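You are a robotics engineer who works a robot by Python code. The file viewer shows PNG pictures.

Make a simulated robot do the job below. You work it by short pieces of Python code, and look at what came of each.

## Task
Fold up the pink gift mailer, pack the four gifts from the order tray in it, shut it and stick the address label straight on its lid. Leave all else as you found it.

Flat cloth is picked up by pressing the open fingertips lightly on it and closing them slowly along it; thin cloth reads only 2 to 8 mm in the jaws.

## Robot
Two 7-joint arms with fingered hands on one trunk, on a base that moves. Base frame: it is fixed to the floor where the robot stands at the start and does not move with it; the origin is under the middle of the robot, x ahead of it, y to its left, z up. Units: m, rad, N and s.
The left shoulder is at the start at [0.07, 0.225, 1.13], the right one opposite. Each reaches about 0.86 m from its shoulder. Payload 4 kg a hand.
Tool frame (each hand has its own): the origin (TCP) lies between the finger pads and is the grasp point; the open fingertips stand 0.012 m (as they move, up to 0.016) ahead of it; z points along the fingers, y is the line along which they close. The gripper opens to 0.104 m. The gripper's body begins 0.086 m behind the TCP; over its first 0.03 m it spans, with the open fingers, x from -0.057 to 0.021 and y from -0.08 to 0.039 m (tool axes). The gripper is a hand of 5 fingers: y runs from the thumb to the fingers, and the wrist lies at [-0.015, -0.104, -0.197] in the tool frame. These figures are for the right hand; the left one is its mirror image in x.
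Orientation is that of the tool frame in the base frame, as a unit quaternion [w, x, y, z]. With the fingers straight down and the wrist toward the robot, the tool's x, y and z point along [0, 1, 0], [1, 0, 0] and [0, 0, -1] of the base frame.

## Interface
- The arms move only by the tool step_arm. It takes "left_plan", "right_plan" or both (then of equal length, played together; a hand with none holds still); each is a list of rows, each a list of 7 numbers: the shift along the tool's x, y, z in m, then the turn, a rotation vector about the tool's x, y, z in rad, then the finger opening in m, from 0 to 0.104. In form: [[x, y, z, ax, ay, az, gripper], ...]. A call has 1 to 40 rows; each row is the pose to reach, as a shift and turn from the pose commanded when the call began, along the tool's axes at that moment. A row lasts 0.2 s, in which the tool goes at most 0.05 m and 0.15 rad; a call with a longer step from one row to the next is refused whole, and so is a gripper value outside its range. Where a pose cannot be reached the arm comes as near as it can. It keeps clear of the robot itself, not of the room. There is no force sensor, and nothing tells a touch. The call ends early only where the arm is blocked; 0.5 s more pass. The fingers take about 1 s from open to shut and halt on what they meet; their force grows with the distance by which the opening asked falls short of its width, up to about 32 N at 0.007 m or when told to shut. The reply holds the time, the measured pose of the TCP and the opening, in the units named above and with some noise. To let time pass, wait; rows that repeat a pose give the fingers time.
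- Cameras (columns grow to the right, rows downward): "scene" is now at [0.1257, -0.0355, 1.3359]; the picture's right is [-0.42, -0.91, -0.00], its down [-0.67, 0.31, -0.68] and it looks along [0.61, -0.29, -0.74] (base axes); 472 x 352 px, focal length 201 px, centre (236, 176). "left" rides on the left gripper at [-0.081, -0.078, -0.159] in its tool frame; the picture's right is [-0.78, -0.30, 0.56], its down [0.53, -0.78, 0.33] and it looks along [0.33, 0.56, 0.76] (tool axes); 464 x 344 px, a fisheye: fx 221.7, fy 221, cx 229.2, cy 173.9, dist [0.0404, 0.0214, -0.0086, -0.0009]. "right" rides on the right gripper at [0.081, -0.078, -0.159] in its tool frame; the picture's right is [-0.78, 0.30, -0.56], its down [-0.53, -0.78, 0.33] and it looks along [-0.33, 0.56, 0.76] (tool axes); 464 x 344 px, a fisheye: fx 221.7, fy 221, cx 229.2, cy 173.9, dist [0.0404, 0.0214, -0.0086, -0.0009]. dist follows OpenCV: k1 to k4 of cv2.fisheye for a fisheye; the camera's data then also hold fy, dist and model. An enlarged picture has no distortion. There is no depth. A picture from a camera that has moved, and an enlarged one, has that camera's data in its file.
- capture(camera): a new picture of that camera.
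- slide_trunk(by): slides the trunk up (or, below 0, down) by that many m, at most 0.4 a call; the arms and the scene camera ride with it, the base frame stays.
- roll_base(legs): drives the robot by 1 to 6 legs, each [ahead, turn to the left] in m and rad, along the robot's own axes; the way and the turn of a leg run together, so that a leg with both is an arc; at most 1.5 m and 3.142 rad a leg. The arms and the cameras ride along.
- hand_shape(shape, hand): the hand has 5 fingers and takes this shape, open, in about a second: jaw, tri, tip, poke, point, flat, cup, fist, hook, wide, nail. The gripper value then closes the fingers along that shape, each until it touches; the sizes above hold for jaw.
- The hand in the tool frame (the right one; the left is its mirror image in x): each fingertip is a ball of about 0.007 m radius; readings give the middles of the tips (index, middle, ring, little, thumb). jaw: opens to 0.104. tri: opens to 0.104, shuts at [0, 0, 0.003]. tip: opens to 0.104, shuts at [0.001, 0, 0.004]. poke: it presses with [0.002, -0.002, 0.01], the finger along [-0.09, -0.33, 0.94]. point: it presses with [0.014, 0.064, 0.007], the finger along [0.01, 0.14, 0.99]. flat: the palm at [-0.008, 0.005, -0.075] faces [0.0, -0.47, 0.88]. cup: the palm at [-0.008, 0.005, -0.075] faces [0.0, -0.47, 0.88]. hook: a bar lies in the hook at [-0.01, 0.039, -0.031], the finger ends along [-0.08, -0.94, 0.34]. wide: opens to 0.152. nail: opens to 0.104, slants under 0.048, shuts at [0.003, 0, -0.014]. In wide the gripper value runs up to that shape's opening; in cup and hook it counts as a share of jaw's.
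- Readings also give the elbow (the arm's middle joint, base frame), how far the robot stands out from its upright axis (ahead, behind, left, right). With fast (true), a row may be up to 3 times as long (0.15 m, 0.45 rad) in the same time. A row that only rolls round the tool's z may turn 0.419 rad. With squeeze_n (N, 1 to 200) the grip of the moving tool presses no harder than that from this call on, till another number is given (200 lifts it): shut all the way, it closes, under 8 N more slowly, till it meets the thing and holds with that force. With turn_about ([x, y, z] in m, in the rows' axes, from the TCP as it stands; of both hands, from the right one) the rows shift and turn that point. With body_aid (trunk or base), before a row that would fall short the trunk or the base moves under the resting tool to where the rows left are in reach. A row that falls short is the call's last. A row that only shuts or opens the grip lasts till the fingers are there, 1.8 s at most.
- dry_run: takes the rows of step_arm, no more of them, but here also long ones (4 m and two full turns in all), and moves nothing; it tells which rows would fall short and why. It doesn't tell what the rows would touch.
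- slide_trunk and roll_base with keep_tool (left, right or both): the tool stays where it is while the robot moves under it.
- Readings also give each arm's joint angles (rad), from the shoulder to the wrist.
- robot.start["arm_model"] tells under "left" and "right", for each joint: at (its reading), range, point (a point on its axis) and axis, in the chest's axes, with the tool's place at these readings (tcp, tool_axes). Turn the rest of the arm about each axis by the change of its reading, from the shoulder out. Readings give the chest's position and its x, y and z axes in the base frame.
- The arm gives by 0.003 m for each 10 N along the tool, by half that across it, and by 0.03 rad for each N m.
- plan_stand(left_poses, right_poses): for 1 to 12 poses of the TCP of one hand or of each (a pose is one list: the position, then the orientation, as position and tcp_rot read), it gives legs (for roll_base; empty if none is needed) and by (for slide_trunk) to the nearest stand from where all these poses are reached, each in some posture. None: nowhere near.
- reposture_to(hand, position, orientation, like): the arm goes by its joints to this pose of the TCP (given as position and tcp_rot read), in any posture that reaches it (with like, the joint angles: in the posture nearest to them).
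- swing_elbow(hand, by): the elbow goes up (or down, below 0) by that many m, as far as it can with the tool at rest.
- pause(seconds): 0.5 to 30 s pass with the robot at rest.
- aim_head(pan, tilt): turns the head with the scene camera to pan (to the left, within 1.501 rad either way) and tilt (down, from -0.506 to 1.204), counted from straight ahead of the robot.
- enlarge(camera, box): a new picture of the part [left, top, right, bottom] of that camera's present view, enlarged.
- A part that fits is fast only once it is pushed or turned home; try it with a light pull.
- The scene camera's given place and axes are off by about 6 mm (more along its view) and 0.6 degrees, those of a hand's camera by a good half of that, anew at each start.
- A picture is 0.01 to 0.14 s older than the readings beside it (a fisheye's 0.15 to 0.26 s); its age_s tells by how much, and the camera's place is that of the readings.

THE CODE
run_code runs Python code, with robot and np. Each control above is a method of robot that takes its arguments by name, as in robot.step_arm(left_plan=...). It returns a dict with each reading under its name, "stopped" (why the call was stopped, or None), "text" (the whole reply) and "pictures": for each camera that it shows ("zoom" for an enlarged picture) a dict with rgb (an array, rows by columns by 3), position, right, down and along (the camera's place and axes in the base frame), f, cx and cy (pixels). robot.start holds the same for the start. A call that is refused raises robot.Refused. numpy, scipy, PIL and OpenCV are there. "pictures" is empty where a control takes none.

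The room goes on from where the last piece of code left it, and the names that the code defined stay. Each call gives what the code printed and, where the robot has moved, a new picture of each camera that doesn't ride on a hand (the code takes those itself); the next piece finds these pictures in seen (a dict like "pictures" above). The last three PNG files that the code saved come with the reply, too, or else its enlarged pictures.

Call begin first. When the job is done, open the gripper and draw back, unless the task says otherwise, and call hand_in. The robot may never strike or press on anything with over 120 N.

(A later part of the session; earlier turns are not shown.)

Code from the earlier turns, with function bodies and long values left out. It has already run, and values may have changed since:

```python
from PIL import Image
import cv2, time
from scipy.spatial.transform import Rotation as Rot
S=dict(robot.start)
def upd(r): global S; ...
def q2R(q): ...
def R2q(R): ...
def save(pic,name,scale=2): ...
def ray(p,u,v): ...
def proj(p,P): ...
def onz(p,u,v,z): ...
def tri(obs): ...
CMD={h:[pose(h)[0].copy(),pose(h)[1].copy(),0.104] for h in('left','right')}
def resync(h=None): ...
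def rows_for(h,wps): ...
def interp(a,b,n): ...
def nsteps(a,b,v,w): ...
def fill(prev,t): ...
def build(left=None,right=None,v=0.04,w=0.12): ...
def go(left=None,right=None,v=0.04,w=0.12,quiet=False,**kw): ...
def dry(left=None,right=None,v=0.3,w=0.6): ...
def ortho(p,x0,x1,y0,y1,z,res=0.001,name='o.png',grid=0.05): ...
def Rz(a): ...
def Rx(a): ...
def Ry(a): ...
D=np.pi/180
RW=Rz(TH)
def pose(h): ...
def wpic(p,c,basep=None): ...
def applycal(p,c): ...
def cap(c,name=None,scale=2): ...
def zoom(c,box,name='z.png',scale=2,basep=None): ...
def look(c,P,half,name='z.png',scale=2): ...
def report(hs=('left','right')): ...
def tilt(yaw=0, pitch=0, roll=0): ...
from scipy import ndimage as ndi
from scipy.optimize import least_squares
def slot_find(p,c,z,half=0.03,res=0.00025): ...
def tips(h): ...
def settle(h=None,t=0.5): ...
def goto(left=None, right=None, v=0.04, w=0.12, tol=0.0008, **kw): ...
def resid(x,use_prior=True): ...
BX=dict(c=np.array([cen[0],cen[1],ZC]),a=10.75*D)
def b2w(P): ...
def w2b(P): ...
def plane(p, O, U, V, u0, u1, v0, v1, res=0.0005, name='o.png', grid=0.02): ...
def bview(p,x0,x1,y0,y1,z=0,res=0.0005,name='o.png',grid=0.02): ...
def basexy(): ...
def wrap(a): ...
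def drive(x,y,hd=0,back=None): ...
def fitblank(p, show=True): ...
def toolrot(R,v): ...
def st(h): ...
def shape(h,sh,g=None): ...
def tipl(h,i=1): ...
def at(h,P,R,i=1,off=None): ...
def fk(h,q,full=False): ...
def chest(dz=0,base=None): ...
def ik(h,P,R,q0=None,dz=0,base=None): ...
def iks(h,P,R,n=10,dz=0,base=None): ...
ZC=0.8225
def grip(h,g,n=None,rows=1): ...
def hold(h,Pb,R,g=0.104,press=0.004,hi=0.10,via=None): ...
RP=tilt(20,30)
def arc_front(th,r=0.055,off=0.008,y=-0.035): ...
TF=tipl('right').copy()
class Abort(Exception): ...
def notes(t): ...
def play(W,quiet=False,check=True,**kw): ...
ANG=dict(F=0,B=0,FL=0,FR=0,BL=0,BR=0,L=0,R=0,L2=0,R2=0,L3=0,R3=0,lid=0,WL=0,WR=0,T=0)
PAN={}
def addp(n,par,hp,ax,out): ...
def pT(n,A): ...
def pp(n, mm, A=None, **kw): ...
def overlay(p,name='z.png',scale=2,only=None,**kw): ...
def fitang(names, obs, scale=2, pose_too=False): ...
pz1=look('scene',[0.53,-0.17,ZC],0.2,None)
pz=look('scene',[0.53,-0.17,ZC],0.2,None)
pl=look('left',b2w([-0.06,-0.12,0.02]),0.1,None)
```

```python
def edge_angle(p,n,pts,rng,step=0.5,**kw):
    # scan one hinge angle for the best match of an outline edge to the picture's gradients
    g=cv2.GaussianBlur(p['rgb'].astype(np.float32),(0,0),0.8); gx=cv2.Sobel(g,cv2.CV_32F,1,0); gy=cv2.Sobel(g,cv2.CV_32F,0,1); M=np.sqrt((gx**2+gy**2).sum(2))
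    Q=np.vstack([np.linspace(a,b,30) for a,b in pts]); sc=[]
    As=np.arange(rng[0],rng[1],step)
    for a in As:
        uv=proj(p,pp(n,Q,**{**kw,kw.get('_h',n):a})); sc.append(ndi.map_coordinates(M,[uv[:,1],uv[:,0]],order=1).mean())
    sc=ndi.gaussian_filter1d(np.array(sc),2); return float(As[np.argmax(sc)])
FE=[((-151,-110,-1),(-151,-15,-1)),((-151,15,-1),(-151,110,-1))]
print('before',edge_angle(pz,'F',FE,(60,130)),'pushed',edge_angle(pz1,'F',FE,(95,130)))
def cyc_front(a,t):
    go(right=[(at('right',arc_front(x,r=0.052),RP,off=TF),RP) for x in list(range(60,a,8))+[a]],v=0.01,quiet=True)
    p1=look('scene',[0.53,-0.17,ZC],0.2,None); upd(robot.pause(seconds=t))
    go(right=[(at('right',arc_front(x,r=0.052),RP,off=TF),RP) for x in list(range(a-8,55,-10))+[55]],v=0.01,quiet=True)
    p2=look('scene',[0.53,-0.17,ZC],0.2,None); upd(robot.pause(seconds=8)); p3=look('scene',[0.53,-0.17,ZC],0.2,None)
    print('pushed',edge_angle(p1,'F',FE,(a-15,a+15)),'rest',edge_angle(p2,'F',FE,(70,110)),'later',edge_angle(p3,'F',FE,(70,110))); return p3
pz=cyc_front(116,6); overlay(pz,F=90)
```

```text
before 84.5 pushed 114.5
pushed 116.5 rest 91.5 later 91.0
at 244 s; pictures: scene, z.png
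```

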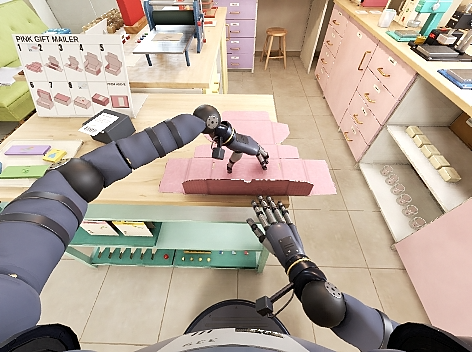

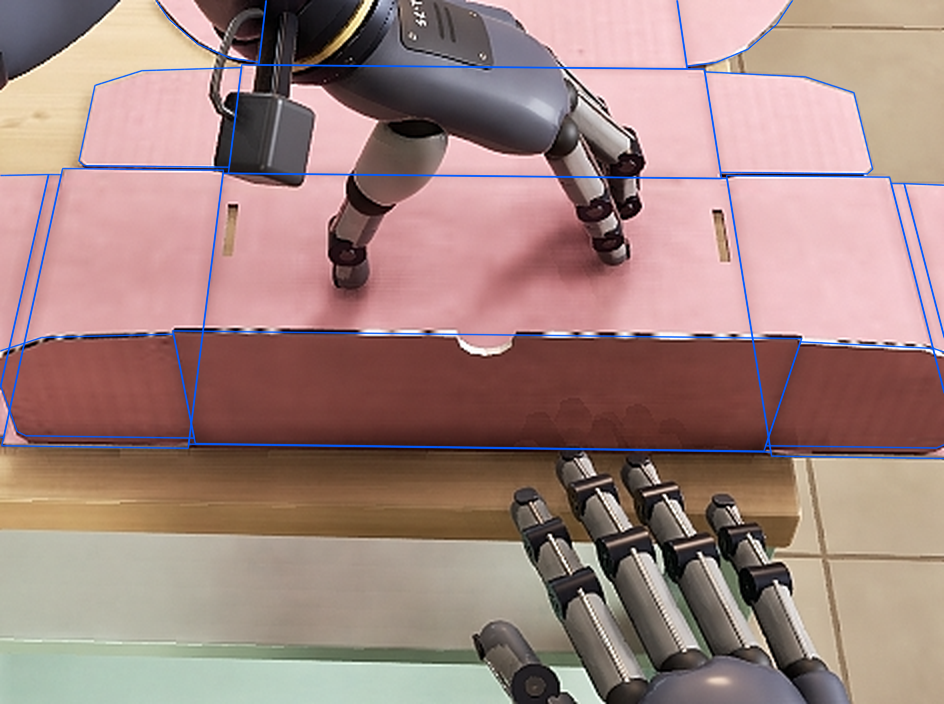

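```python
ANG['F']=91
go(left=(CMD['left'][0]+[0,0,0.02],),v=0.01,quiet=True); go(left=(CMD['left'][0]+[0,0,0.12],),quiet=True); resync('left')
goto(right=[(CMD['right'][0]+[0.0,-0.10,-0.01],),([0.36,-0.50,0.80],),([0.42,-0.56,0.93],tilt(35,25))])
TF=np.array([-0.0108,0.1056,-0.0202])
for base in[(0.17,-0.42,30*D),(0.22,-0.50,40*D)]:
    print('base',base)
    for nm,h,P,R,off in[('under wing','right',b2w([0.22,-0.145,-0.03]),tilt(80,30),TF),
        ('behind wall','right',b2w([0.085,-0.07,0.055]),tilt(110,20),TF),
        ('hold','left',b2w([0.0,0,0.01]),tilt(-80),[0,0,0]),
        ('hold low','left',b2w([-0.02,0.06,0.01]),tilt(-80,10),TF*[-1,1,1]),
        ('under flap','right',b2w([0,-0.17,-0.03]),tilt(90,30),TF),
        ('pinch wall','right',b2w([0,-0.115,0.04]),tilt(90,0),[0,0,0])]:
        q,e,er,el,wr=ik(h,at(h,P,R,off=off),R,base=base,q0=[0.8,0.8,-1,1.5,1.3,-0.8,0]); print(' ',nm,q.round(2),round(e,3),round(er,2),el.round(2))
```

```text
right pos [ 0.4203 -0.5602  0.9297] err [ 0.0003 -0.0002 -0.0003] rot err 0.002 gap 0.0 elbow [ 0.18 -0.6   1.35] q [-0.31  2.4  -0.88  2.06  1.25  0.97  0.39]
base (0.17, -0.42, 0.5235987755982988)
  under wing [ 0.08  0.8  -0.28  1.53  1.93 -0.73 -1.34] 0.0 0.0 [ 0.49 -0.76  0.9 ]
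  behind wall [ 0.53  0.94 -0.68  1.77  1.87 -1.02 -1.07] 0.0 0.0 [ 0.57 -0.74  0.96]
  hold [ 1.02  0.48 -1.12  1.63  1.61 -1.36 -0.93] 0.0 0.0 [0.28 0.06 0.98]
  hold low [ 0.84  0.7  -0.86  1.36  1.82 -1.53 -1.47] 0.0 0.0 [0.2  0.09 0.97]
  under flap [-0.56  0.77 -0.03  2.05  1.82 -0.69 -1.41] 0.0 0.0 [ 0.36 -0.83  0.92]
  pinch wall [ 0.9   0.84 -1.08  2.26  1.06 -1.18  0.23] 0.0 0.0 [ 0.62 -0.69  0.99]
base (0.22, -0.5, 0.6981317007977318)
  under wing [ 0.58  1.25 -1.36  1.78  0.92  0.23  0.12] 0.0 0.0 [ 0.67 -0.82  1.03]
  behind wall [ 0.5   1.07 -0.79  1.97  1.74 -0.72 -0.82] 0.0 0.0 [ 0.67 -0.78  0.99]
  hold [ 1.04  0.44 -1.1   1.52  1.67 -1.48 -1.15] 0.0 0.0 [ 0.25 -0.01  0.98]
  hold low [ 0.98  0.53 -0.89  1.03  1.78 -1.72 -1.7 ] 0.0 0.0 [ 0.22 -0.    0.98]
  under flap [ 0.12  1.28 -1.26  2.2   1.62  0.32 -0.97] 0.0 0.0 [ 0.63 -0.85  1.02]
  pinch wall [ 0.86  0.73 -1.08  2.31  0.85 -1.32  0.5 ] 0.0 0.0 [ 0.71 -0.66  0.97]
at 253 s; pictures: scene
```

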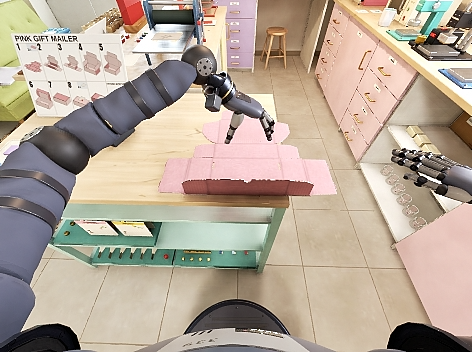

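```python
ps=cap('scene','')
print(onz(ps,372,163,0),onz(ps,353,160,0),onz(ps,397,258,0),onz(ps,430,342,0))
def park(z=1.05):
    b=basexy(); Rb=Rz(b[2]); o=np.array([b[0],b[1],0])
    goto(left=(o+Rb@[0.45,0.20,z],Rb@tilt(-25,10)),right=(o+Rb@[0.45,-0.20,z],Rb@tilt(25,10)))
shape('right','jaw'); resync()
goto(left=(CMD['left'][0]+[0,0.08,0.06],),right=([0.48,-0.5,1.03],tilt(30,10)))
park(); print(S['stands out'])
```

```text
[ 1.3749 -1.3263  0.    ] [ 1.4093 -1.1706  0.    ] [ 0.5566 -1.1574 -0.    ] [ 0.1431 -1.1271  0.    ]
right jaw [[0.0057, 0.0604, 0.0022], [-0.0111, 0.061, 0.0028], [-0.0288, 0.0631, -0.0016], [-0.044, 0.0581, -0.0204], [0.0089, -0.0518, 0.0044]] 0.0968
left pos [ 0.5758 -0.0905  1.0226] err [-0.0008 -0.0003  0.0014] rot err 0.0 gap 0.0993 elbow [0.37 0.23 1.1 ] q [ 1.45  0.51 -1.13  1.48  1.74 -1.35 -0.49]
right pos [ 0.4793 -0.5004  1.0314] err [-0.0007 -0.0004  0.0014] rot err 0.004 gap 0.1038 elbow [ 0.12 -0.56  1.4 ] q [-0.03  2.54 -0.47  2.1   0.61  0.41  1.45]
Traceback (most recent call last):
  File "code40", line 6, in park
    goto(left=(o+Rb@[0.45,0.20,z],Rb@tilt(-25,10)),right=(o+Rb@[0.45,-0.20,z],Rb@tilt(25,10)))
    ~~~~^^^^^^^^^^^^^^^^^^^^^^^^^^^^^^^^^^^^^^^^^^^^^^^^^^^^^^^^^^^^^^^^^^^^^^^^^^^^^^^^^^^^^^
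  File "code12", line 8, in goto
    ok=go(left,right,v,w,quiet=True,**kw)
  File "code4", line 48, in go
    return play(build(left,right,v,w),quiet,**kw)
  File "code31", line 11, in play
    if 'every row is in reach' not in d['text']: raise Abort('DRY: '+str(notes(d['text'])))
                                                 ^^^^^^^^^^^^^^^^^^^^^^^^^^^^^^^^^^^^^^^^^^
Abort: DRY: ['right hand would fall short: row 8, 9 (row 8: joint 2, 7 at its end (1 is at the shoulder); short by 0.019 m and 0.017 rad; another posture of the arm reaches the last pose; with body_aid the robot looks for a place from which the rows are in reach)']
at 257 s; pictures: scene
```

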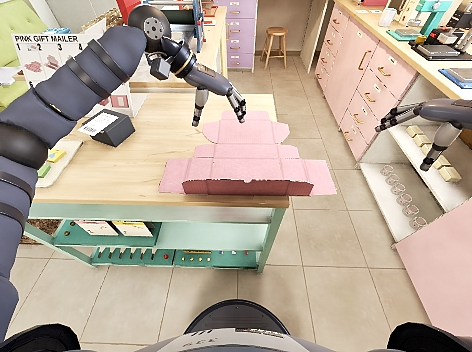

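```python
r=upd(robot.swing_elbow(hand='right',by=-0.3)); print(notes(r['text'])); resync(); report()
park(1.03); print(S['stands out'])
```

```text
['right hand out of reach, approached as far as the arm can: row 1']
left pos [ 0.5762 -0.0906  1.0233] err [0. 0. 0.] rot err 0.0 gap 0.0993 elbow [0.37 0.23 1.11] q [ 1.46  0.51 -1.13  1.48  1.74 -1.35 -0.49]
right pos [ 0.4794 -0.5011  1.0301] err [0. 0. 0.] rot err 0.0 gap 0.1038 elbow [ 0.08 -0.69  1.2 ] q [ 0.59  1.82 -0.48  2.1  -1.23  0.75  3.  ]
left pos [0.4641 0.0663 1.0297] err [-0.0013  0.002  -0.0003] rot err 0.003 gap 0.0993 elbow [0.19 0.39 1.12] q [ 1.38  1.26 -1.06  2.37  1.24 -1.2   0.72]
right pos [ 0.4762 -0.336   1.0313] err [ 0.0002 -0.0004  0.0013] rot err 0.006 gap 0.1038 elbow [ 0.16 -0.56  1.4 ] q [-0.17  2.52  0.12  2.37  1.07 -0.19  1.36]
[0.529, 0.27, 0.605, 0.492]
at 265 s; pictures: scene
```

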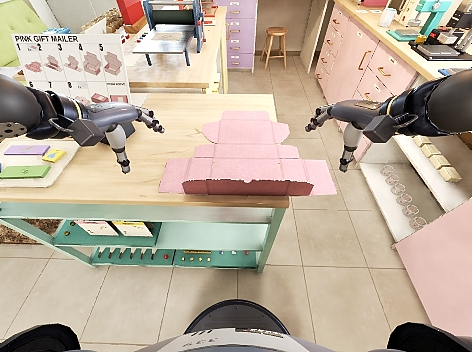

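```python
def repose(h,P,R,like=None):
    kw={} if like is None else {'like':[float(x) for x in like]}
    r=upd(robot.reposture_to(hand=h,position=[float(x) for x in RW@np.array(P)],orientation=R2q(RW@R),**kw)); print(r['stopped'],notes(r['text'])); resync(h); report([h])
repose('right',*pose('right'),like=[1.38,1.26,-1.06,2.37,1.24,-1.2,0.72])
drive(0.17,-0.42,30*D)
def lookat(P):
    b=basexy(); d=np.array(P)-np.array([b[0],b[1],S['chest position'][2]+0.22]); pan=wrap(np.arctan2(d[1],d[0])-b[2])
    upd(robot.aim_head(pan=float(pan),tilt=float(np.clip(np.arctan2(-d[2],np.hypot(d[0],d[1])-0.13),0,1.2))))
lookat(b2w([0.03,0,0]))
pz=look('scene',b2w([0.05,-0.02,0]),0.3,None); overlay(pz)
```

```text
None []
right pos [ 0.4768 -0.3367  1.0316] err [0. 0. 0.] rot err 0.0 gap 0.1038 elbow [ 0.23 -0.67  1.12] q [ 1.32  1.24 -1.01  2.37  1.23 -1.21  0.72]
base None [ 0.1648 -0.4211  0.5096]
at 279 s; pictures: scene, z.png
```

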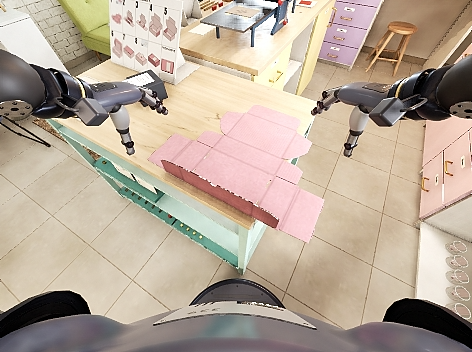

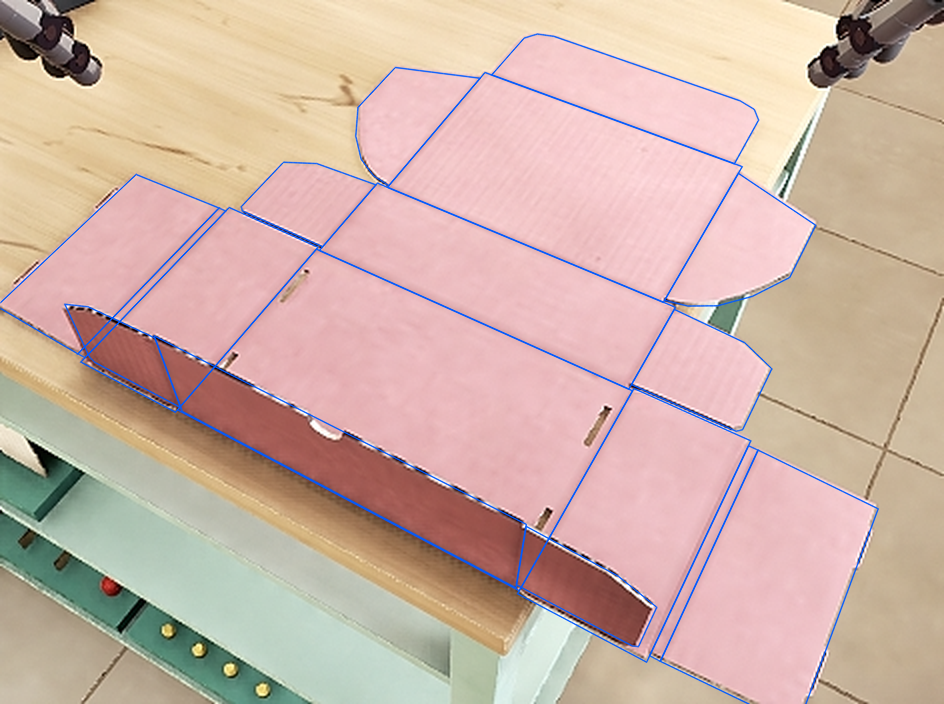

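```python
def hand_spheres(h,T=None):
    T=np.array(S[h+'_fingertips'] if T is None else T,float).copy(); m=-1 if h=='left' else 1; T[:,0]*=m
    out=[]
    def cap_(a,b,r0,r1,nm,n=4):
        for t in np.linspace(0,1,n): out.append((np.array(a)+(np.array(b)-np.array(a))*t,r0+(r1-r0)*t,nm))
    MCP=np.array([[0.010,0.020,-0.078],[-0.009,0.022,-0.085],[-0.027,0.020,-0.082],[-0.045,0.014,-0.086]]); L1=[0.048,0.050,0.050,0.045]; L2=[0.043,0.053,0.044,0.036]
    for i,nm in enumerate(['index','middle','ring','little']):
        a=MCP[i]; b=T[i]; d=np.linalg.norm(b-a); u=(b-a)/d; l1=L1[i]; l2=L2[i]*(1 if d>0.08 else 0.85)
        x=min(l1,(l1*l1-l2*l2+d*d)/(2*d)); hh=np.sqrt(max(0,l1*l1-x*x)); w=np.cross(u,[1,0,0]); w/=np.linalg.norm(w)
        pip=a+u*x+w*hh
        cap_(a,pip,0.0095,0.0105,nm+'1',5); cap_(pip+(b-pip)*0.2,pip+(b-pip)*0.62,0.0095,0.0095,nm+'2',3); out.append((b,0.007,nm+'_tip'))
    a=np.array([0.004,-0.034,-0.090]); b=T[4]; d=np.linalg.norm(b-a); u=(b-a)/d; w=np.array([0,-0.75,0.66]) if b[0]<0.025 else np.array([0.3,-0.6,0.75]); w=w-u*(w@u); w/=np.linalg.norm(w)
    hh=np.sqrt(max(0,0.049**2-(d/2)**2)); j=a+u*d/2+w*hh
    cap_(a+(j-a)*0.3,j,0.017,0.011,'thumb1',4); cap_(j+(b-j)*0.3,j+(b-j)*0.62,0.009,0.0105,'thumb2',2); out.append((b,0.0075,'thumb_tip'))
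    for x in(0.004,-0.018,-0.04): cap_([x,0.014,-0.092],[x,-0.036,-0.117],0.017,0.018,'palm',4)
    ax=np.array([0,0.6,0.8]); e=np.array([0,0.8,-0.6]); c=np.array([-0.015,-0.058,-0.137])
    for t in np.arange(0,6.28,0.785): out.append((c+0.031*(np.cos(t)*e+np.sin(t)*np.array([1,0,0])),0.016,'flange'))
    out.append((np.array([-0.015,-0.104,-0.197]),0.048,'wrist')); out.append((np.array([-0.015,-0.08,-0.166]),0.036,'wrist'))
    out.append((np.array([0.085,-0.085,-0.168]),0.022,'camera')); cap_([0.02,-0.075,-0.16],[0.07,-0.083,-0.168],0.011,0.011,'camera',3)
    P=np.array([o[0] for o in out]); P[:,0]*=m
    return P,np.array([o[1] for o in out]),[o[2] for o in out]
def poly_dist(Pl,out):
    # distance from points (panel coords) to a flat polygon at z=-1 mm
    from matplotlib.path import Path
    return None
def pdist(Pl,out):
    a=out[:,:2]; b=np.roll(a,-1,0); p=Pl[:,None,:2]; t=np.clip(((p-a)*(b-a)).sum(2)/((b-a)**2).sum(1),0,1); de=np.linalg.norm(p-(a+t[...,None]*(b-a)),axis=2).min(1)
    cr=(b-a)[None,:,0]*(p-a)[...,1]-(b-a)[None,:,1]*(p-a)[...,0]; ins=(cr>=0).all(1)|(cr<=0).all(1)
    return np.hypot(np.where(ins,0,de),Pl[:,2]+0.001)-0.001
TAB=(0.457,1.06,-0.298,0.77,0.79,0.8205)
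def clear(h,P,R,T=None,lim=0.008,skip=(),**kw):
    C,r,nm=hand_spheres(h,T); Cw=C@R.T+P; Cb=w2b(Cw); A=dict(ANG); A.update(kw); res=[]
    for n in PAN:
        if n in skip: continue
        Rn,t=pT(n,A); d=pdist((Cb-t)@Rn,PAN[n][3])-r; i=d.argmin()
        if d[i]<lim: res.append((n,nm[i],round(d[i]*1000)))
    lo=np.array(TAB[0::2]); hi=np.array(TAB[1::2]); d=np.linalg.norm(np.maximum(0,np.maximum(lo-Cw,Cw-hi)),axis=1)-r; i=d.argmin()
    if d[i]<lim and 'table' not in skip: res.append(('table',nm[i],round(d[i]*1000)))
    return res
def hh(PL,RL,PR,RR,TL=None,TR=None):
    a,ra,na=hand_spheres('left',TL); b,rb,nb=hand_spheres('right',TR); d=np.linalg.norm((a@RL.T+PL)[:,None]-(b@RR.T+PR)[None],axis=2)-ra[:,None]-rb[None]
    i,j=np.unravel_index(d.argmin(),d.shape); return na[i],nb[j],round(d[i,j]*1000)
def drawhand(p,h,im,scale=2):
    C,r,nm=hand_spheres(h); P,R=pose(h); Cw=C@R.T+P; uv=(proj(p,Cw)+0.5)*scale-0.5
    for (u,v),rr,c in zip(uv,r,Cw): cv2.circle(im,(int(u),int(v)),int(rr*p['f']*scale/((c-p['position'])@p['along'])),(0,255,0),1,cv2.LINE_AA)
    return im
shape('right','flat'); grip('right',0.104); resync()
for h in('left','right'):
    P,R=pose(h); p=look('scene',P+R@[0,0,-0.09],0.16,None); im=overlay(p,None); Image.fromarray(drawhand(p,h,im)).save(h+'.png')
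```

```text
right flat [[0.0107, 0.0906, -0.0189], [-0.0113, 0.1043, -0.0163], [-0.0321, 0.0936, -0.0197], [-0.0533, 0.0707, -0.0309], [0.0478, 0.0516, -0.0447]] 0.0
right gap 0.0 [[0.012, 0.0957, -0.0224], [-0.0113, 0.1053, -0.0206], [-0.0312, 0.0978, -0.0239], [-0.054, 0.0729, -0.0322], [0.0404, 0.0571, -0.0473]]
at 280 s; pictures: scene, left.png, right.png
```

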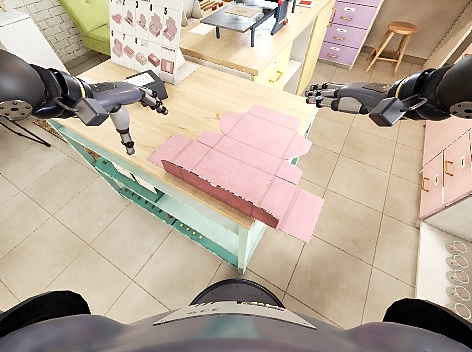

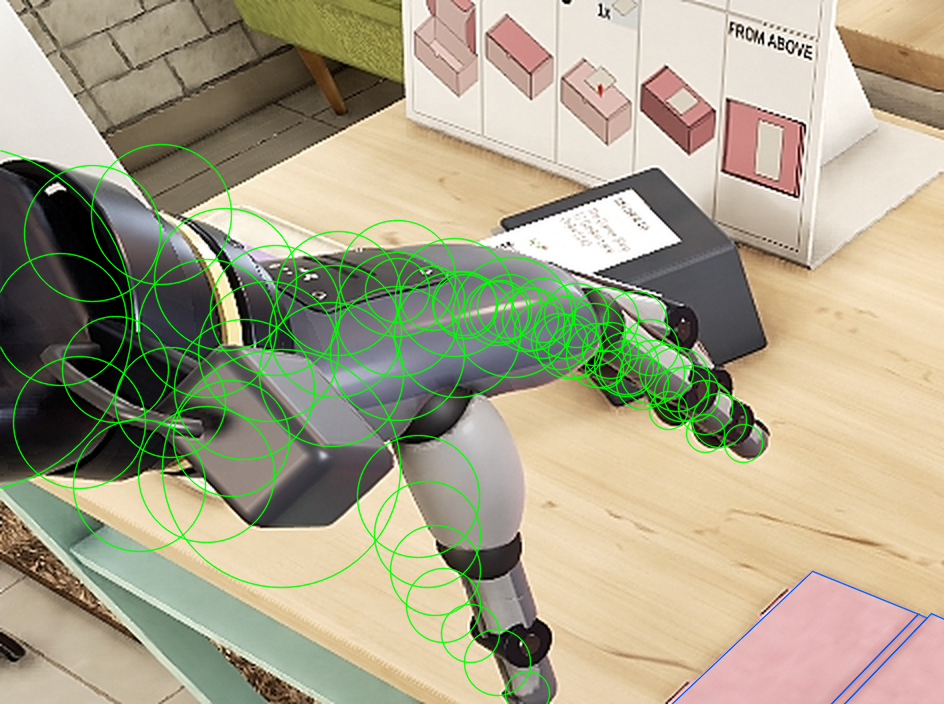

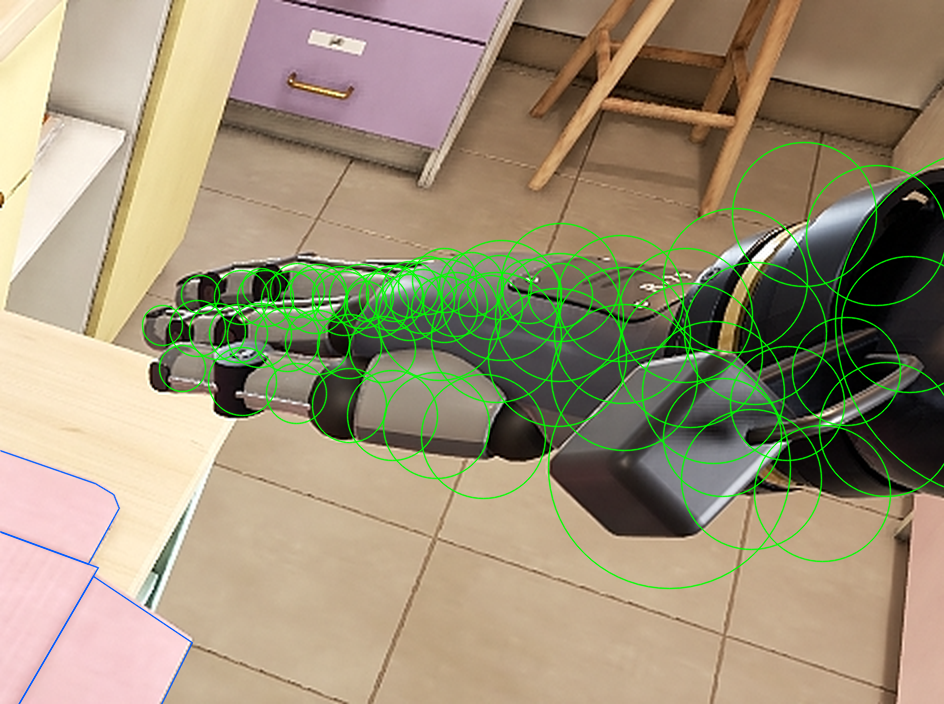

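```python
import inspect
_hs=hand_spheres
def hand_spheres(h,T=None):
    P,r,nm=_hs(h,T); T=np.array(S[h+'_fingertips'] if T is None else T,float); m=-1 if h=='left' else 1
    a=np.array([0.006*m,-0.027,-0.092]); b=T[4]; d=np.linalg.norm(b-a); u=(b-a)/d; w=np.array([0,-0.75,0.66]) if b[0]*m<0.025 else np.array([0.3*m,-0.6,0.75]); w=w-u*(w@u); w/=np.linalg.norm(w)
    j=a+u*d/2+w*np.sqrt(max(0,0.0485**2-(d/2)**2))
    i1=[i for i,n in enumerate(nm) if n=='thumb1']; i2=[i for i,n in enumerate(nm) if n=='thumb2']
    P[i1]=np.linspace(a+(j-a)*0.35,j,4); P[i2]=np.linspace(j+(b-j)*0.3,j+(b-j)*0.62,2); r[i1]=[0.016,0.015,0.013,0.011]
    return P,r,nm
def touch(h,n,mm,R,i=0,side=-1,T=None,sel=None,gap=0.0,**kw):
    # TCP for which the hand just touches panel n's plane from its outer (side -1) or inner face, fingertip i near flat point mm
    A=dict(ANG); A.update(kw); Rn,t=pT(n,A); nrm=Rz(BX['a'])@Rn[:,2]*side
    P0=pp(n,[mm[0],mm[1],-2 if side<0 else 0],A); Tt=np.array(S[h+'_fingertips'] if T is None else T)
    tcp=P0+nrm*0.007-R@Tt[i]; C,r,nm=hand_spheres(h,Tt); Cw=C@R.T+tcp
    k=[j for j in range(len(nm)) if (sel(nm[j],w2b(Cw[j])) if sel else nm[j].endswith('tip'))]
    d=((Cw[k]-P0)@nrm-r[k]); j=d.argmin()
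    return tcp+nrm*(gap-d[j]),nm[k[j]]
def Rb(R): return Rz(BX['a'])@R
RHL2=Rb(toolrot(tilt(-88,0,29),[-0.5,0,0]))
TJ={h:np.array([[0.0058*m,0.0585,0.003],[-0.011*m,0.059,0.004],[-0.028*m,0.059,0.0002],[-0.043*m,0.0565,-0.0195],[0,-0.059,0.002]]) for h,m in(('left',-1),('right',1))}
for x in(-0.006,0.0,0.006):
    P=b2w([x,-0.01,0.007]); P[2]-=(TJ['left']@RHL2.T)[:,2].min(); print(x,clear('left',P,RHL2,TJ['left'],0.02,skip=('base','table'),B=117))
print((TJ['left']@RHL2.T)[:,2]); print(ik('left',P,RHL2)[:4])
TFL=np.array(S['right_fingertips'])
def backpose(th):
    r=np.interp(th,[0,14,25,80],[155,155,115,60]); y=np.interp(th,[0,12,25,60],[-158,-158,-105,-60]); yaw=np.interp(th,[0,25,70],[90,95,122]); pit=np.interp(th,[0,30,80],[40,40,22])
    R=Rb(tilt(yaw,pit)); P,who=touch('right','B',(76+r,y),R,0,T=TFL,sel=lambda n,c:c[1]>-0.18,B=th)
    return P,R,who
q=None
for th in[-8,0,6,12,18,25,35,45,60,75,90,105,116]:
    P,R,who=backpose(th); q,e,er,el,wr=ik('right',P,R,q); print(th,who,w2b(P+R@TFL[0]),clear('right',P,R,TFL,0.006,B=max(th,0)),round(e,3),q.round(1))
```

```text
-0.006 [('F', 'palm', 9), ('B', 'little2', 14), ('lid', 'flange', 11), ('T', 'wrist', 13)]
0.0 [('F', 'palm', 14), ('B', 'little2', 8), ('lid', 'flange', 5), ('T', 'wrist', 8), ('WL', 'wrist', 17)]
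0.006 [('F', 'palm', 19), ('B', 'little2', 2), ('lid', 'flange', 0), ('T', 'wrist', 3), ('WL', 'wrist', 11)]
[-0.005   0.0023  0.0139  0.0383 -0.0022]
(array([ 1.03  ,  0.6982, -1.3013,  1.9176,  1.4682, -0.8679, -1.1774]), np.float64(1.0229358286790361e-05), 0.00011149105378195679, array([0.2216, 0.0951, 1.0064]))
-8 ring2 [ 0.227  -0.158  -0.0403] [] 0.0 [ 0.9  0.9 -1.7  0.9  0.3  1.   0.8]
0 middle2 [ 0.231  -0.158  -0.0155] [('WR', 'middle2', 0)] 0.0 [ 1.   0.9 -1.7  1.   0.3  1.   0.8]
6 middle2 [ 0.2314 -0.158   0.0033] [('WR', 'middle2', 0)] 0.0 [ 1.   0.9 -1.8  1.   0.3  1.   0.9]
12 middle2 [ 0.2296 -0.158   0.0219] [('WR', 'middle2', 0)] 0.0 [ 1.1  1.  -1.8  1.1  0.2  1.   0.9]
18 index2 [ 0.2124 -0.1335  0.0339] [('WR', 'index2', 0)] 0.0 [ 1.1  1.  -1.8  1.2  0.2  0.9  0.9]
25 thumb_tip [ 0.186  -0.105   0.0353] [('lid', 'index_tip', 6), ('WR', 'thumb_tip', 5)] 0.0 [ 1.1  1.  -1.8  1.3  0.2  0.8  0.9]
35 thumb_tip [ 0.1712 -0.0921  0.0462] [('WR', 'thumb_tip', 1)] 0.0 [ 1.2  0.9 -1.8  1.3  0.1  0.8  1. ]
45 thumb_tip [ 0.1553 -0.0793  0.054 ] [('WR', 'thumb_tip', 0)] 0.0 [ 1.3  0.9 -1.9  1.3  0.   0.9  1.1]
60 thumb_tip [ 0.1287 -0.06    0.061 ] [('B', 'thumb_tip', 1), ('lid', 'thumb_tip', 2), ('BR', 'thumb_tip', 3), ('WR', 'thumb_tip', 0)] 0.0 [ 1.4  0.8 -2.   1.2 -0.1  0.9  1.2]
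75 thumb_tip [ 0.1029 -0.06    0.0591] [('B', 'thumb_tip', 0), ('lid', 'thumb_tip', 3), ('BR', 'thumb_tip', 0), ('WR', 'thumb_tip', 2)] 0.0 [ 1.5  0.8 -2.1  1.3 -0.2  1.   1.3]
90 thumb_tip [ 0.0847 -0.06    0.059 ] [('B', 'thumb_tip', 0), ('lid', 'thumb_tip', 4), ('BR', 'thumb_tip', 0), ('WR', 'thumb_tip', 4)] 0.0 [ 1.6  0.8 -2.1  1.4 -0.2  0.9  1.3]
105 index_tip [ 0.0682 -0.06    0.059 ] [('B', 'index_tip', 0), ('lid', 'thumb_tip', 5), ('BR', 'thumb_tip', 2), ('WR', 'thumb_tip', 5)] 0.0 [ 1.6  0.8 -2.1  1.5 -0.2  0.8  1.3]
116 index_tip [ 0.0569 -0.06    0.0564] [('B', 'index_tip', 0), ('BR', 'thumb_tip', 3)] 0.0 [ 1.6  0.8 -2.1  1.5 -0.2  0.8  1.3]
at 280 s; pictures: none, as the robot has not moved
```

```python
def level(h,R,i=0,T=None):
    T=np.array(S[h+'_fingertips'] if T is None else T); d=R@(T[i]-T[4]); ax=np.cross(d,[0,0,1]); ax/=np.linalg.norm(ax)
    return Rot.from_rotvec(-ax*np.arcsin(d[2]/np.linalg.norm(d))).as_matrix()@R
def hold(h,Pb,Rw,g=0.104,press=0.009,hi=0.13,via=None,i=1,T=None):
    T=TJ[h] if T is None else T
    Rw=level(h,Rw,i,T); P=b2w([Pb[0],Pb[1],0.007]); P[2]-=(T@Rw.T)[:,2].min()
    up=-Rw[:,2]*0.5+np.array([0,0,0.5]); up/=up[2]
    goto(**{h:([] if via is None else via)+[(P+up*hi,Rw,g),(P+up*0.008,Rw,g)]})
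    low=tips(h)[:,2].min()-0.007-ZC
    go(**{h:(CMD[h][0]-[0,0,low+press],)},v=0.006,quiet=True); st(h)
def backpose(th):
    r=np.interp(th,[0,14,25,80],[155,155,115,58]); y=np.interp(th,[0,12,25,55],[-158,-158,-90,-40]); yaw=np.interp(th,[0,25,70],[90,98,126]); pit=np.interp(th,[0,30,80],[40,40,22])
    R=Rb(tilt(yaw,pit)); P,who=touch('right','B',(76+r,y),R,0,T=TFL,sel=lambda n,c:c[1]>-0.18,B=th)
    return P,R,who
hold('left',[-0.004,-0.01],RHL2,i=0)
P,R,_=backpose(-6)
goto(right=[(P+[-0.03,-0.12,0.16],Rb(tilt(80,30))),(P+[0,-0.08,0],R),(P,R)])
print(w2b(tips('right')))
go(right=[backpose(t)[:2] for t in range(-3,31,3)],v=0.012); st('left')
pz=look('scene',b2w([0.08,-0.04,0.03]),0.3,None); overlay(pz,B=25); cap('right')
```

```text
left pos [ 0.5538 -0.1807  0.8405] err [-0.0003 -0.0013 -0.0006] rot err 0.008 gap 0.0993 elbow [0.21 0.1  1.02] q [ 1.07  0.74 -1.35  1.97  1.51 -0.82 -1.16]
left cmd [ 0.5542 -0.1794  0.8247] err [-0.849  -0.4446  6.0608] rot [-0.001  0.003 -0.004] tipz [-1.8  5.1 16.4 39.5 -0.1]
right pos [ 0.7994 -0.3856  0.7086] err [-0.001   0.0011 -0.0013] rot err 0.004 gap 0.0 elbow [ 0.52 -0.64  0.87] q [ 0.38  0.42  0.12  0.93  1.72 -1.36 -1.71]
[[ 0.2274 -0.1584 -0.0329]
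 [ 0.2508 -0.1486 -0.0303]
 [ 0.2707 -0.1565 -0.0326]
 [ 0.2941 -0.1813 -0.0418]
 [ 0.199  -0.2024 -0.041 ]]
right pos [ 0.7594 -0.307   0.7837] err [-0.0014 -0.0001 -0.0027] rot err 0.003 gap 0.0 elbow [ 0.52 -0.62  0.87] q [ 0.43  0.37 -0.    1.18  1.66 -1.41 -1.46]
left cmd [ 0.5542 -0.1794  0.8247] err [ 0.5399 -0.178   7.3608] rot [ 0.015  0.007 -0.002] tipz [-1.2  5.6 16.8 40.1  2.3]
at 300 s; pictures: scene, z.png, right.png
```

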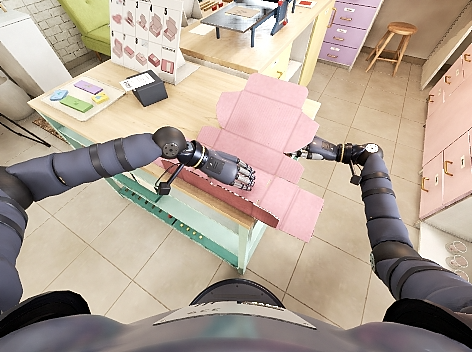

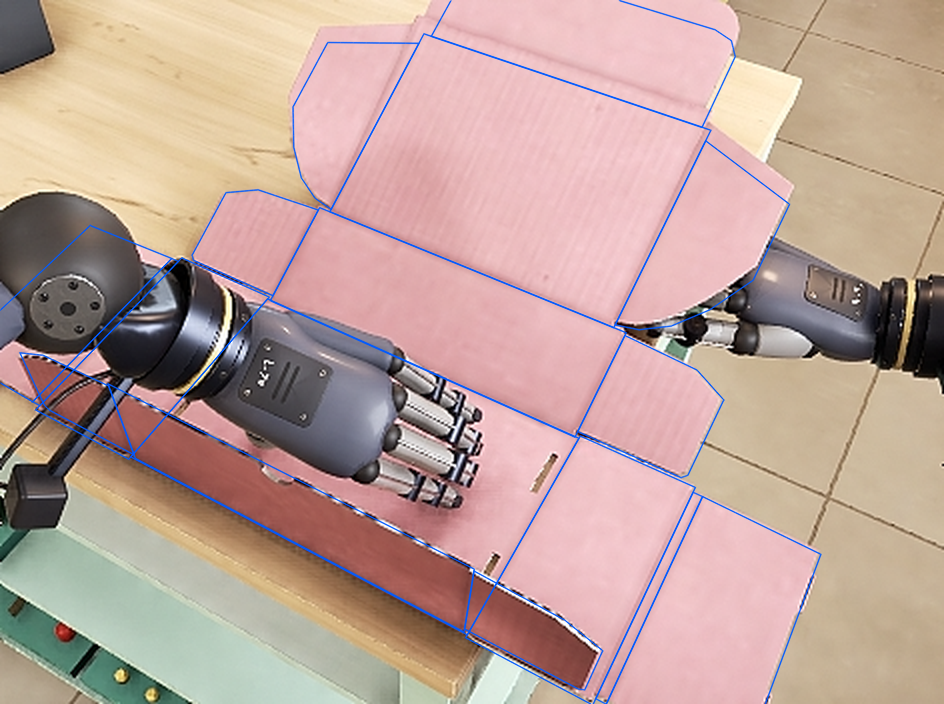

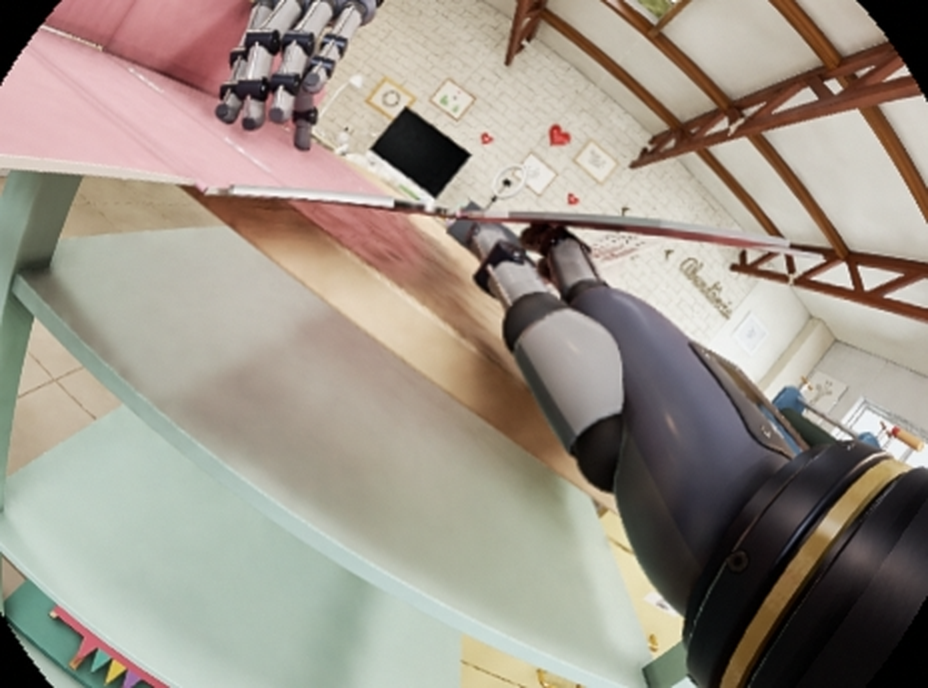

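```python
def backpose(th):
    r=np.interp(th,[0,14,25,30,80],[155,155,115,110,58]); y=np.interp(th,[0,12,25,30,48],[-158,-158,-90,-82,-40]); yaw=np.interp(th,[0,25,30,50],[90,98,101,126]); pit=np.interp(th,[0,30,80],[40,40,22])
    R=Rb(tilt(yaw,pit)); P,who=touch('right','B',(76+r,y),R,0,T=TFL,sel=lambda n,c:c[1]>-0.18,B=th)
    return P,R,who
go(right=[backpose(t)[:2] for t in range(33,91,3)],v=0.012); st('left')
pz=look('scene',b2w([0.04,-0.02,0.1]),0.3,None); overlay(pz,B=90); cap('right')
```

```text
right pos [ 0.6985 -0.2673  0.8253] err [-0.0026  0.0003  0.0024] rot err 0.034 gap 0.0 elbow [ 0.57 -0.58  0.91] q [ 0.65  0.36 -0.3   1.25  1.55 -1.66 -1.34]
left cmd [ 0.5542 -0.1794  0.8247] err [ 0.8886 -0.2694  7.7608] rot [ 0.014  0.007 -0.004] tipz [-0.7  6.1 17.4 40.6  1.8]
at 309 s; pictures: scene, z.png, right.png
```

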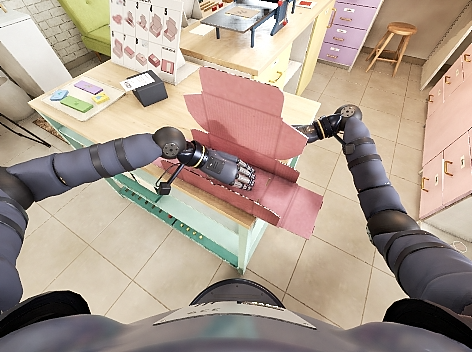

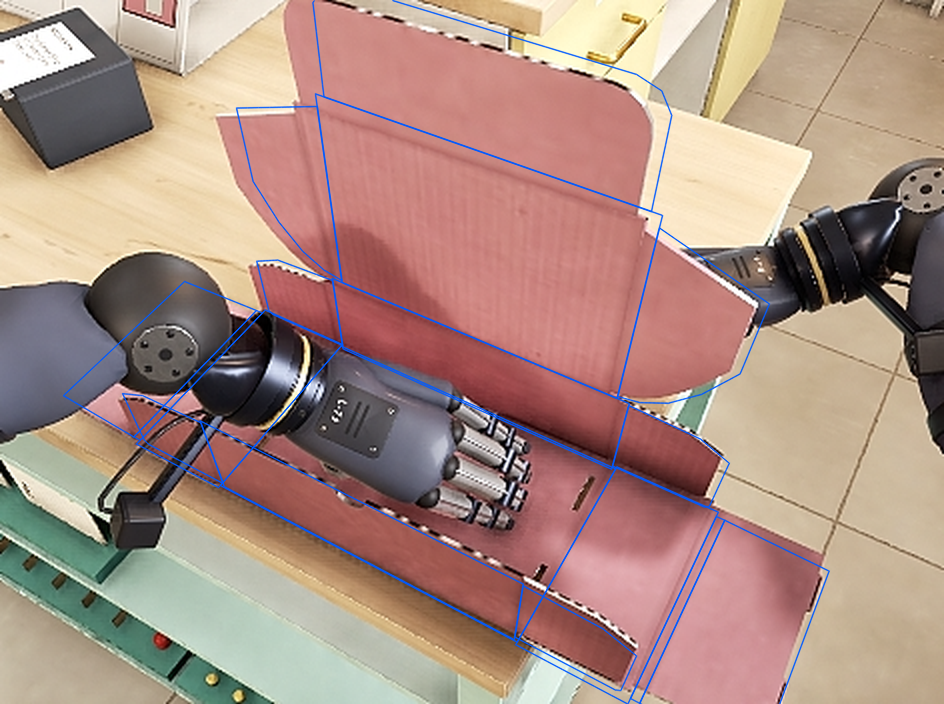

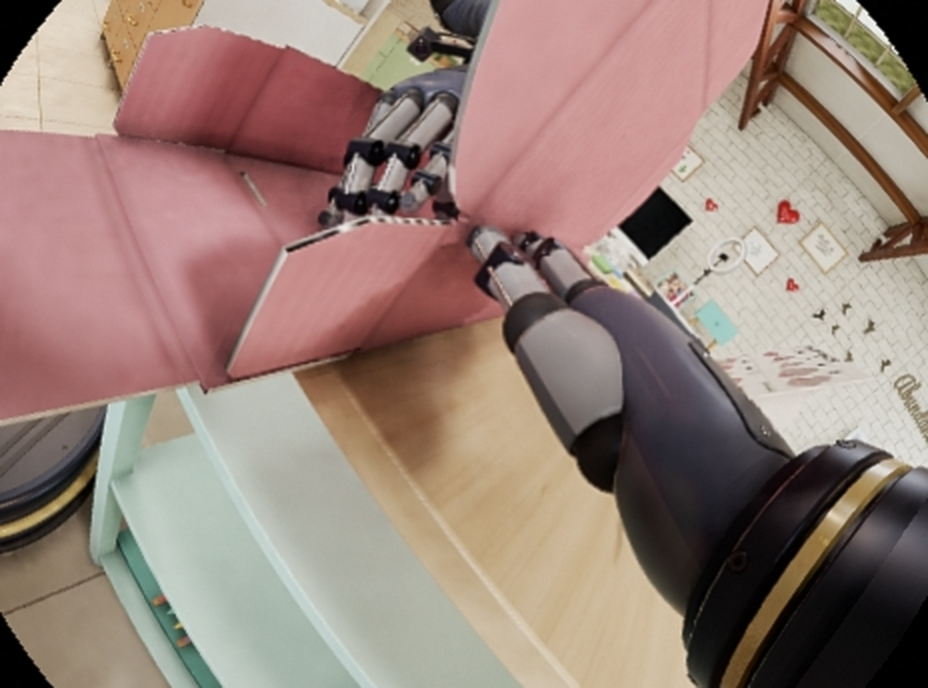

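```python
go(left=(CMD['left'][0]-[0,0,0.003],),quiet=True)
go(right=[backpose(t)[:2] for t in range(93,106,3)],v=0.012); st('left'); st('right'); print(w2b(tips('right')))
pz=look('scene',b2w([0.04,-0.02,0.1]),0.3,None); overlay(pz,'z1.png',B=105)
pr=look('right',b2w([0.06,-0.13,0.04]),0.12,None); overlay(pr,'z2.png',B=105)
```

```text
right pos [ 0.6821 -0.266   0.8311] err [-0.0037  0.0016  0.0081] rot err 0.05 gap 0.0962 elbow [ 0.56 -0.58  0.9 ] q [ 0.62  0.36 -0.29  1.32  1.56 -1.66 -1.3 ]
left cmd [ 0.5542 -0.1794  0.8217] err [ 0.0345 -0.2462  9.0608] rot [ 0.014  0.011 -0.004] tipz [-2.4  4.4 15.7 39.   1.5]
right cmd [ 0.6858 -0.2676  0.823 ] err [-3.6792  1.5524  8.1245] rot [-0.048  0.004 -0.014] tipz [62.8 63.2 64.3 61.9 68.2]
[[ 0.0656 -0.0428  0.0698]
 [ 0.0772 -0.0192  0.0702]
 [ 0.0996 -0.0147  0.0713]
 [ 0.1341 -0.0222  0.0689]
 [ 0.0695 -0.0973  0.0752]]
at 317 s; pictures: scene, z1.png, z2.png
```

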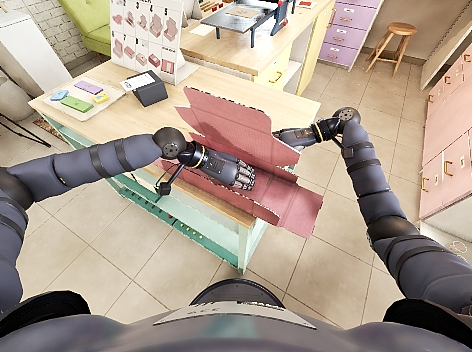

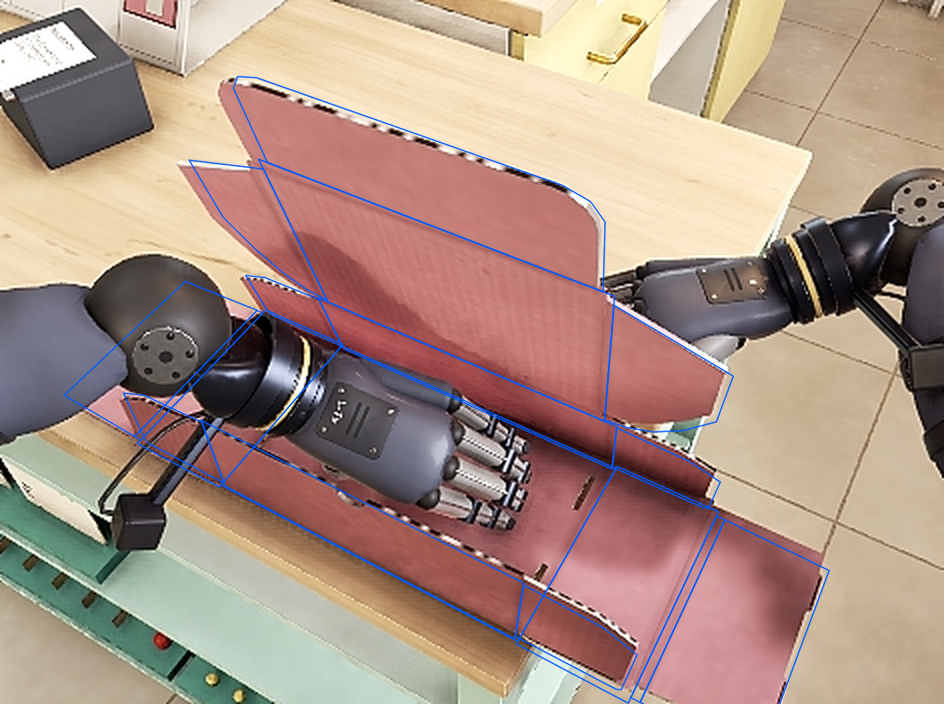

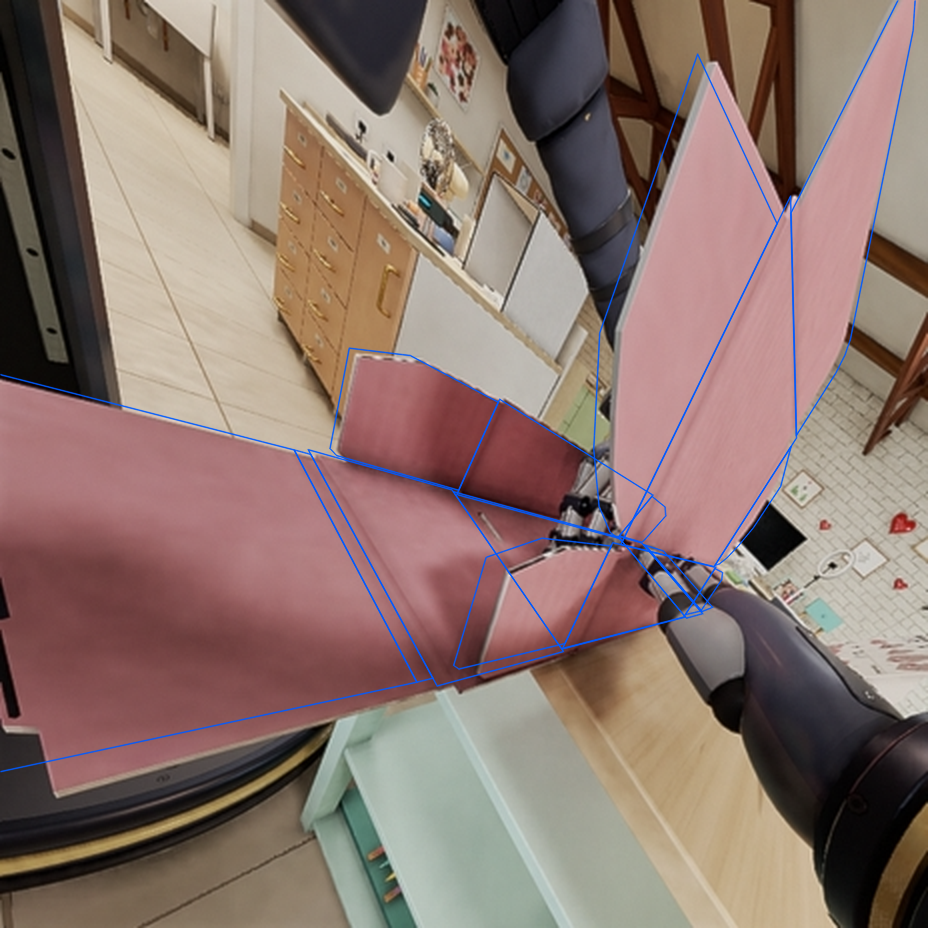

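```python
def backpose2(th):
    R=Rb(tilt(119,20)); P,who=touch('right','B',(76+54,-36),R,0,T=TFL,sel=lambda n,c:c[1]>-0.18,B=th); return P,R,who
go(right=backpose2(104)[:2],v=0.01,w=0.04); st('right'); print(w2b(tips('right')))
go(right=[backpose2(t)[:2] for t in (107,110,113,116)],v=0.012); st('left'); st('right'); print(w2b(tips('right')))
BE=[((366,-75,-1),(366,75,-1))]
pz=look('scene',b2w([0.04,-0.02,0.1]),0.3,None); overlay(pz,'z1.png',B=116)
upd(robot.pause(seconds=5))
go(right=[backpose2(t)[:2] for t in (108,100,90,80,70)],v=0.012)
pz=look('scene',b2w([0.04,-0.02,0.12]),0.3,None); overlay(pz,'z.png',B=90)
pr=look('right',b2w([0.06,-0.13,0.06]),0.14,None); overlay(pr,'z2.png',B=90)
```

```text
right pos [ 0.6791 -0.2713  0.8209] err [-0.0031  0.0005 -0.0014] rot err 0.013 gap 0.0962 elbow [ 0.55 -0.6   0.88] q [ 0.54  0.4  -0.28  1.47  1.47 -1.56 -1.17]
right cmd [ 0.6822 -0.2718  0.8223] err [-3.0914  0.4923 -1.4087] rot [-0.012 -0.    -0.004] tipz [37.5 46.5 48.4 49.2 56. ]
[[ 0.0731 -0.039   0.0445]
 [ 0.083  -0.0156  0.0535]
 [ 0.1057 -0.014   0.0554]
 [ 0.138  -0.0243  0.0562]
 [ 0.0663 -0.0876  0.063 ]]
right pos [ 0.6695 -0.2713  0.8172] err [-0.0005  0.0004 -0.0026] rot err 0.005 gap 0.0962 elbow [ 0.54 -0.61  0.88] q [ 0.5   0.4  -0.28  1.52  1.46 -1.55 -1.15]
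left cmd [ 0.5542 -0.1794  0.8217] err [ 0.0997 -0.4353  9.1608] rot [ 0.013  0.005 -0.002] tipz [ 0.1  4.5 15.7 39.   1. ]
right cmd [ 0.67   -0.2718  0.8198] err [-0.4905  0.4448 -2.5614] rot [-0.004  0.002 -0.001] tipz [44.5 42.1 43.9 39.7 51.5]
[[ 0.0602 -0.0354  0.0515]
 [ 0.0734 -0.0151  0.0491]
 [ 0.0961 -0.0135  0.0509]
 [ 0.1303 -0.0275  0.0467]
 [ 0.0563 -0.0884  0.0585]]
right pos [ 0.7153 -0.2717  0.8117] err [-0.0036  0.0001 -0.0017] rot err 0.006 gap 0.0962 elbow [ 0.57 -0.59  0.9 ] q [ 0.62  0.39 -0.29  1.3   1.47 -1.58 -1.27]
at 334 s; pictures: scene, z1.png, z.png, z2.png
```

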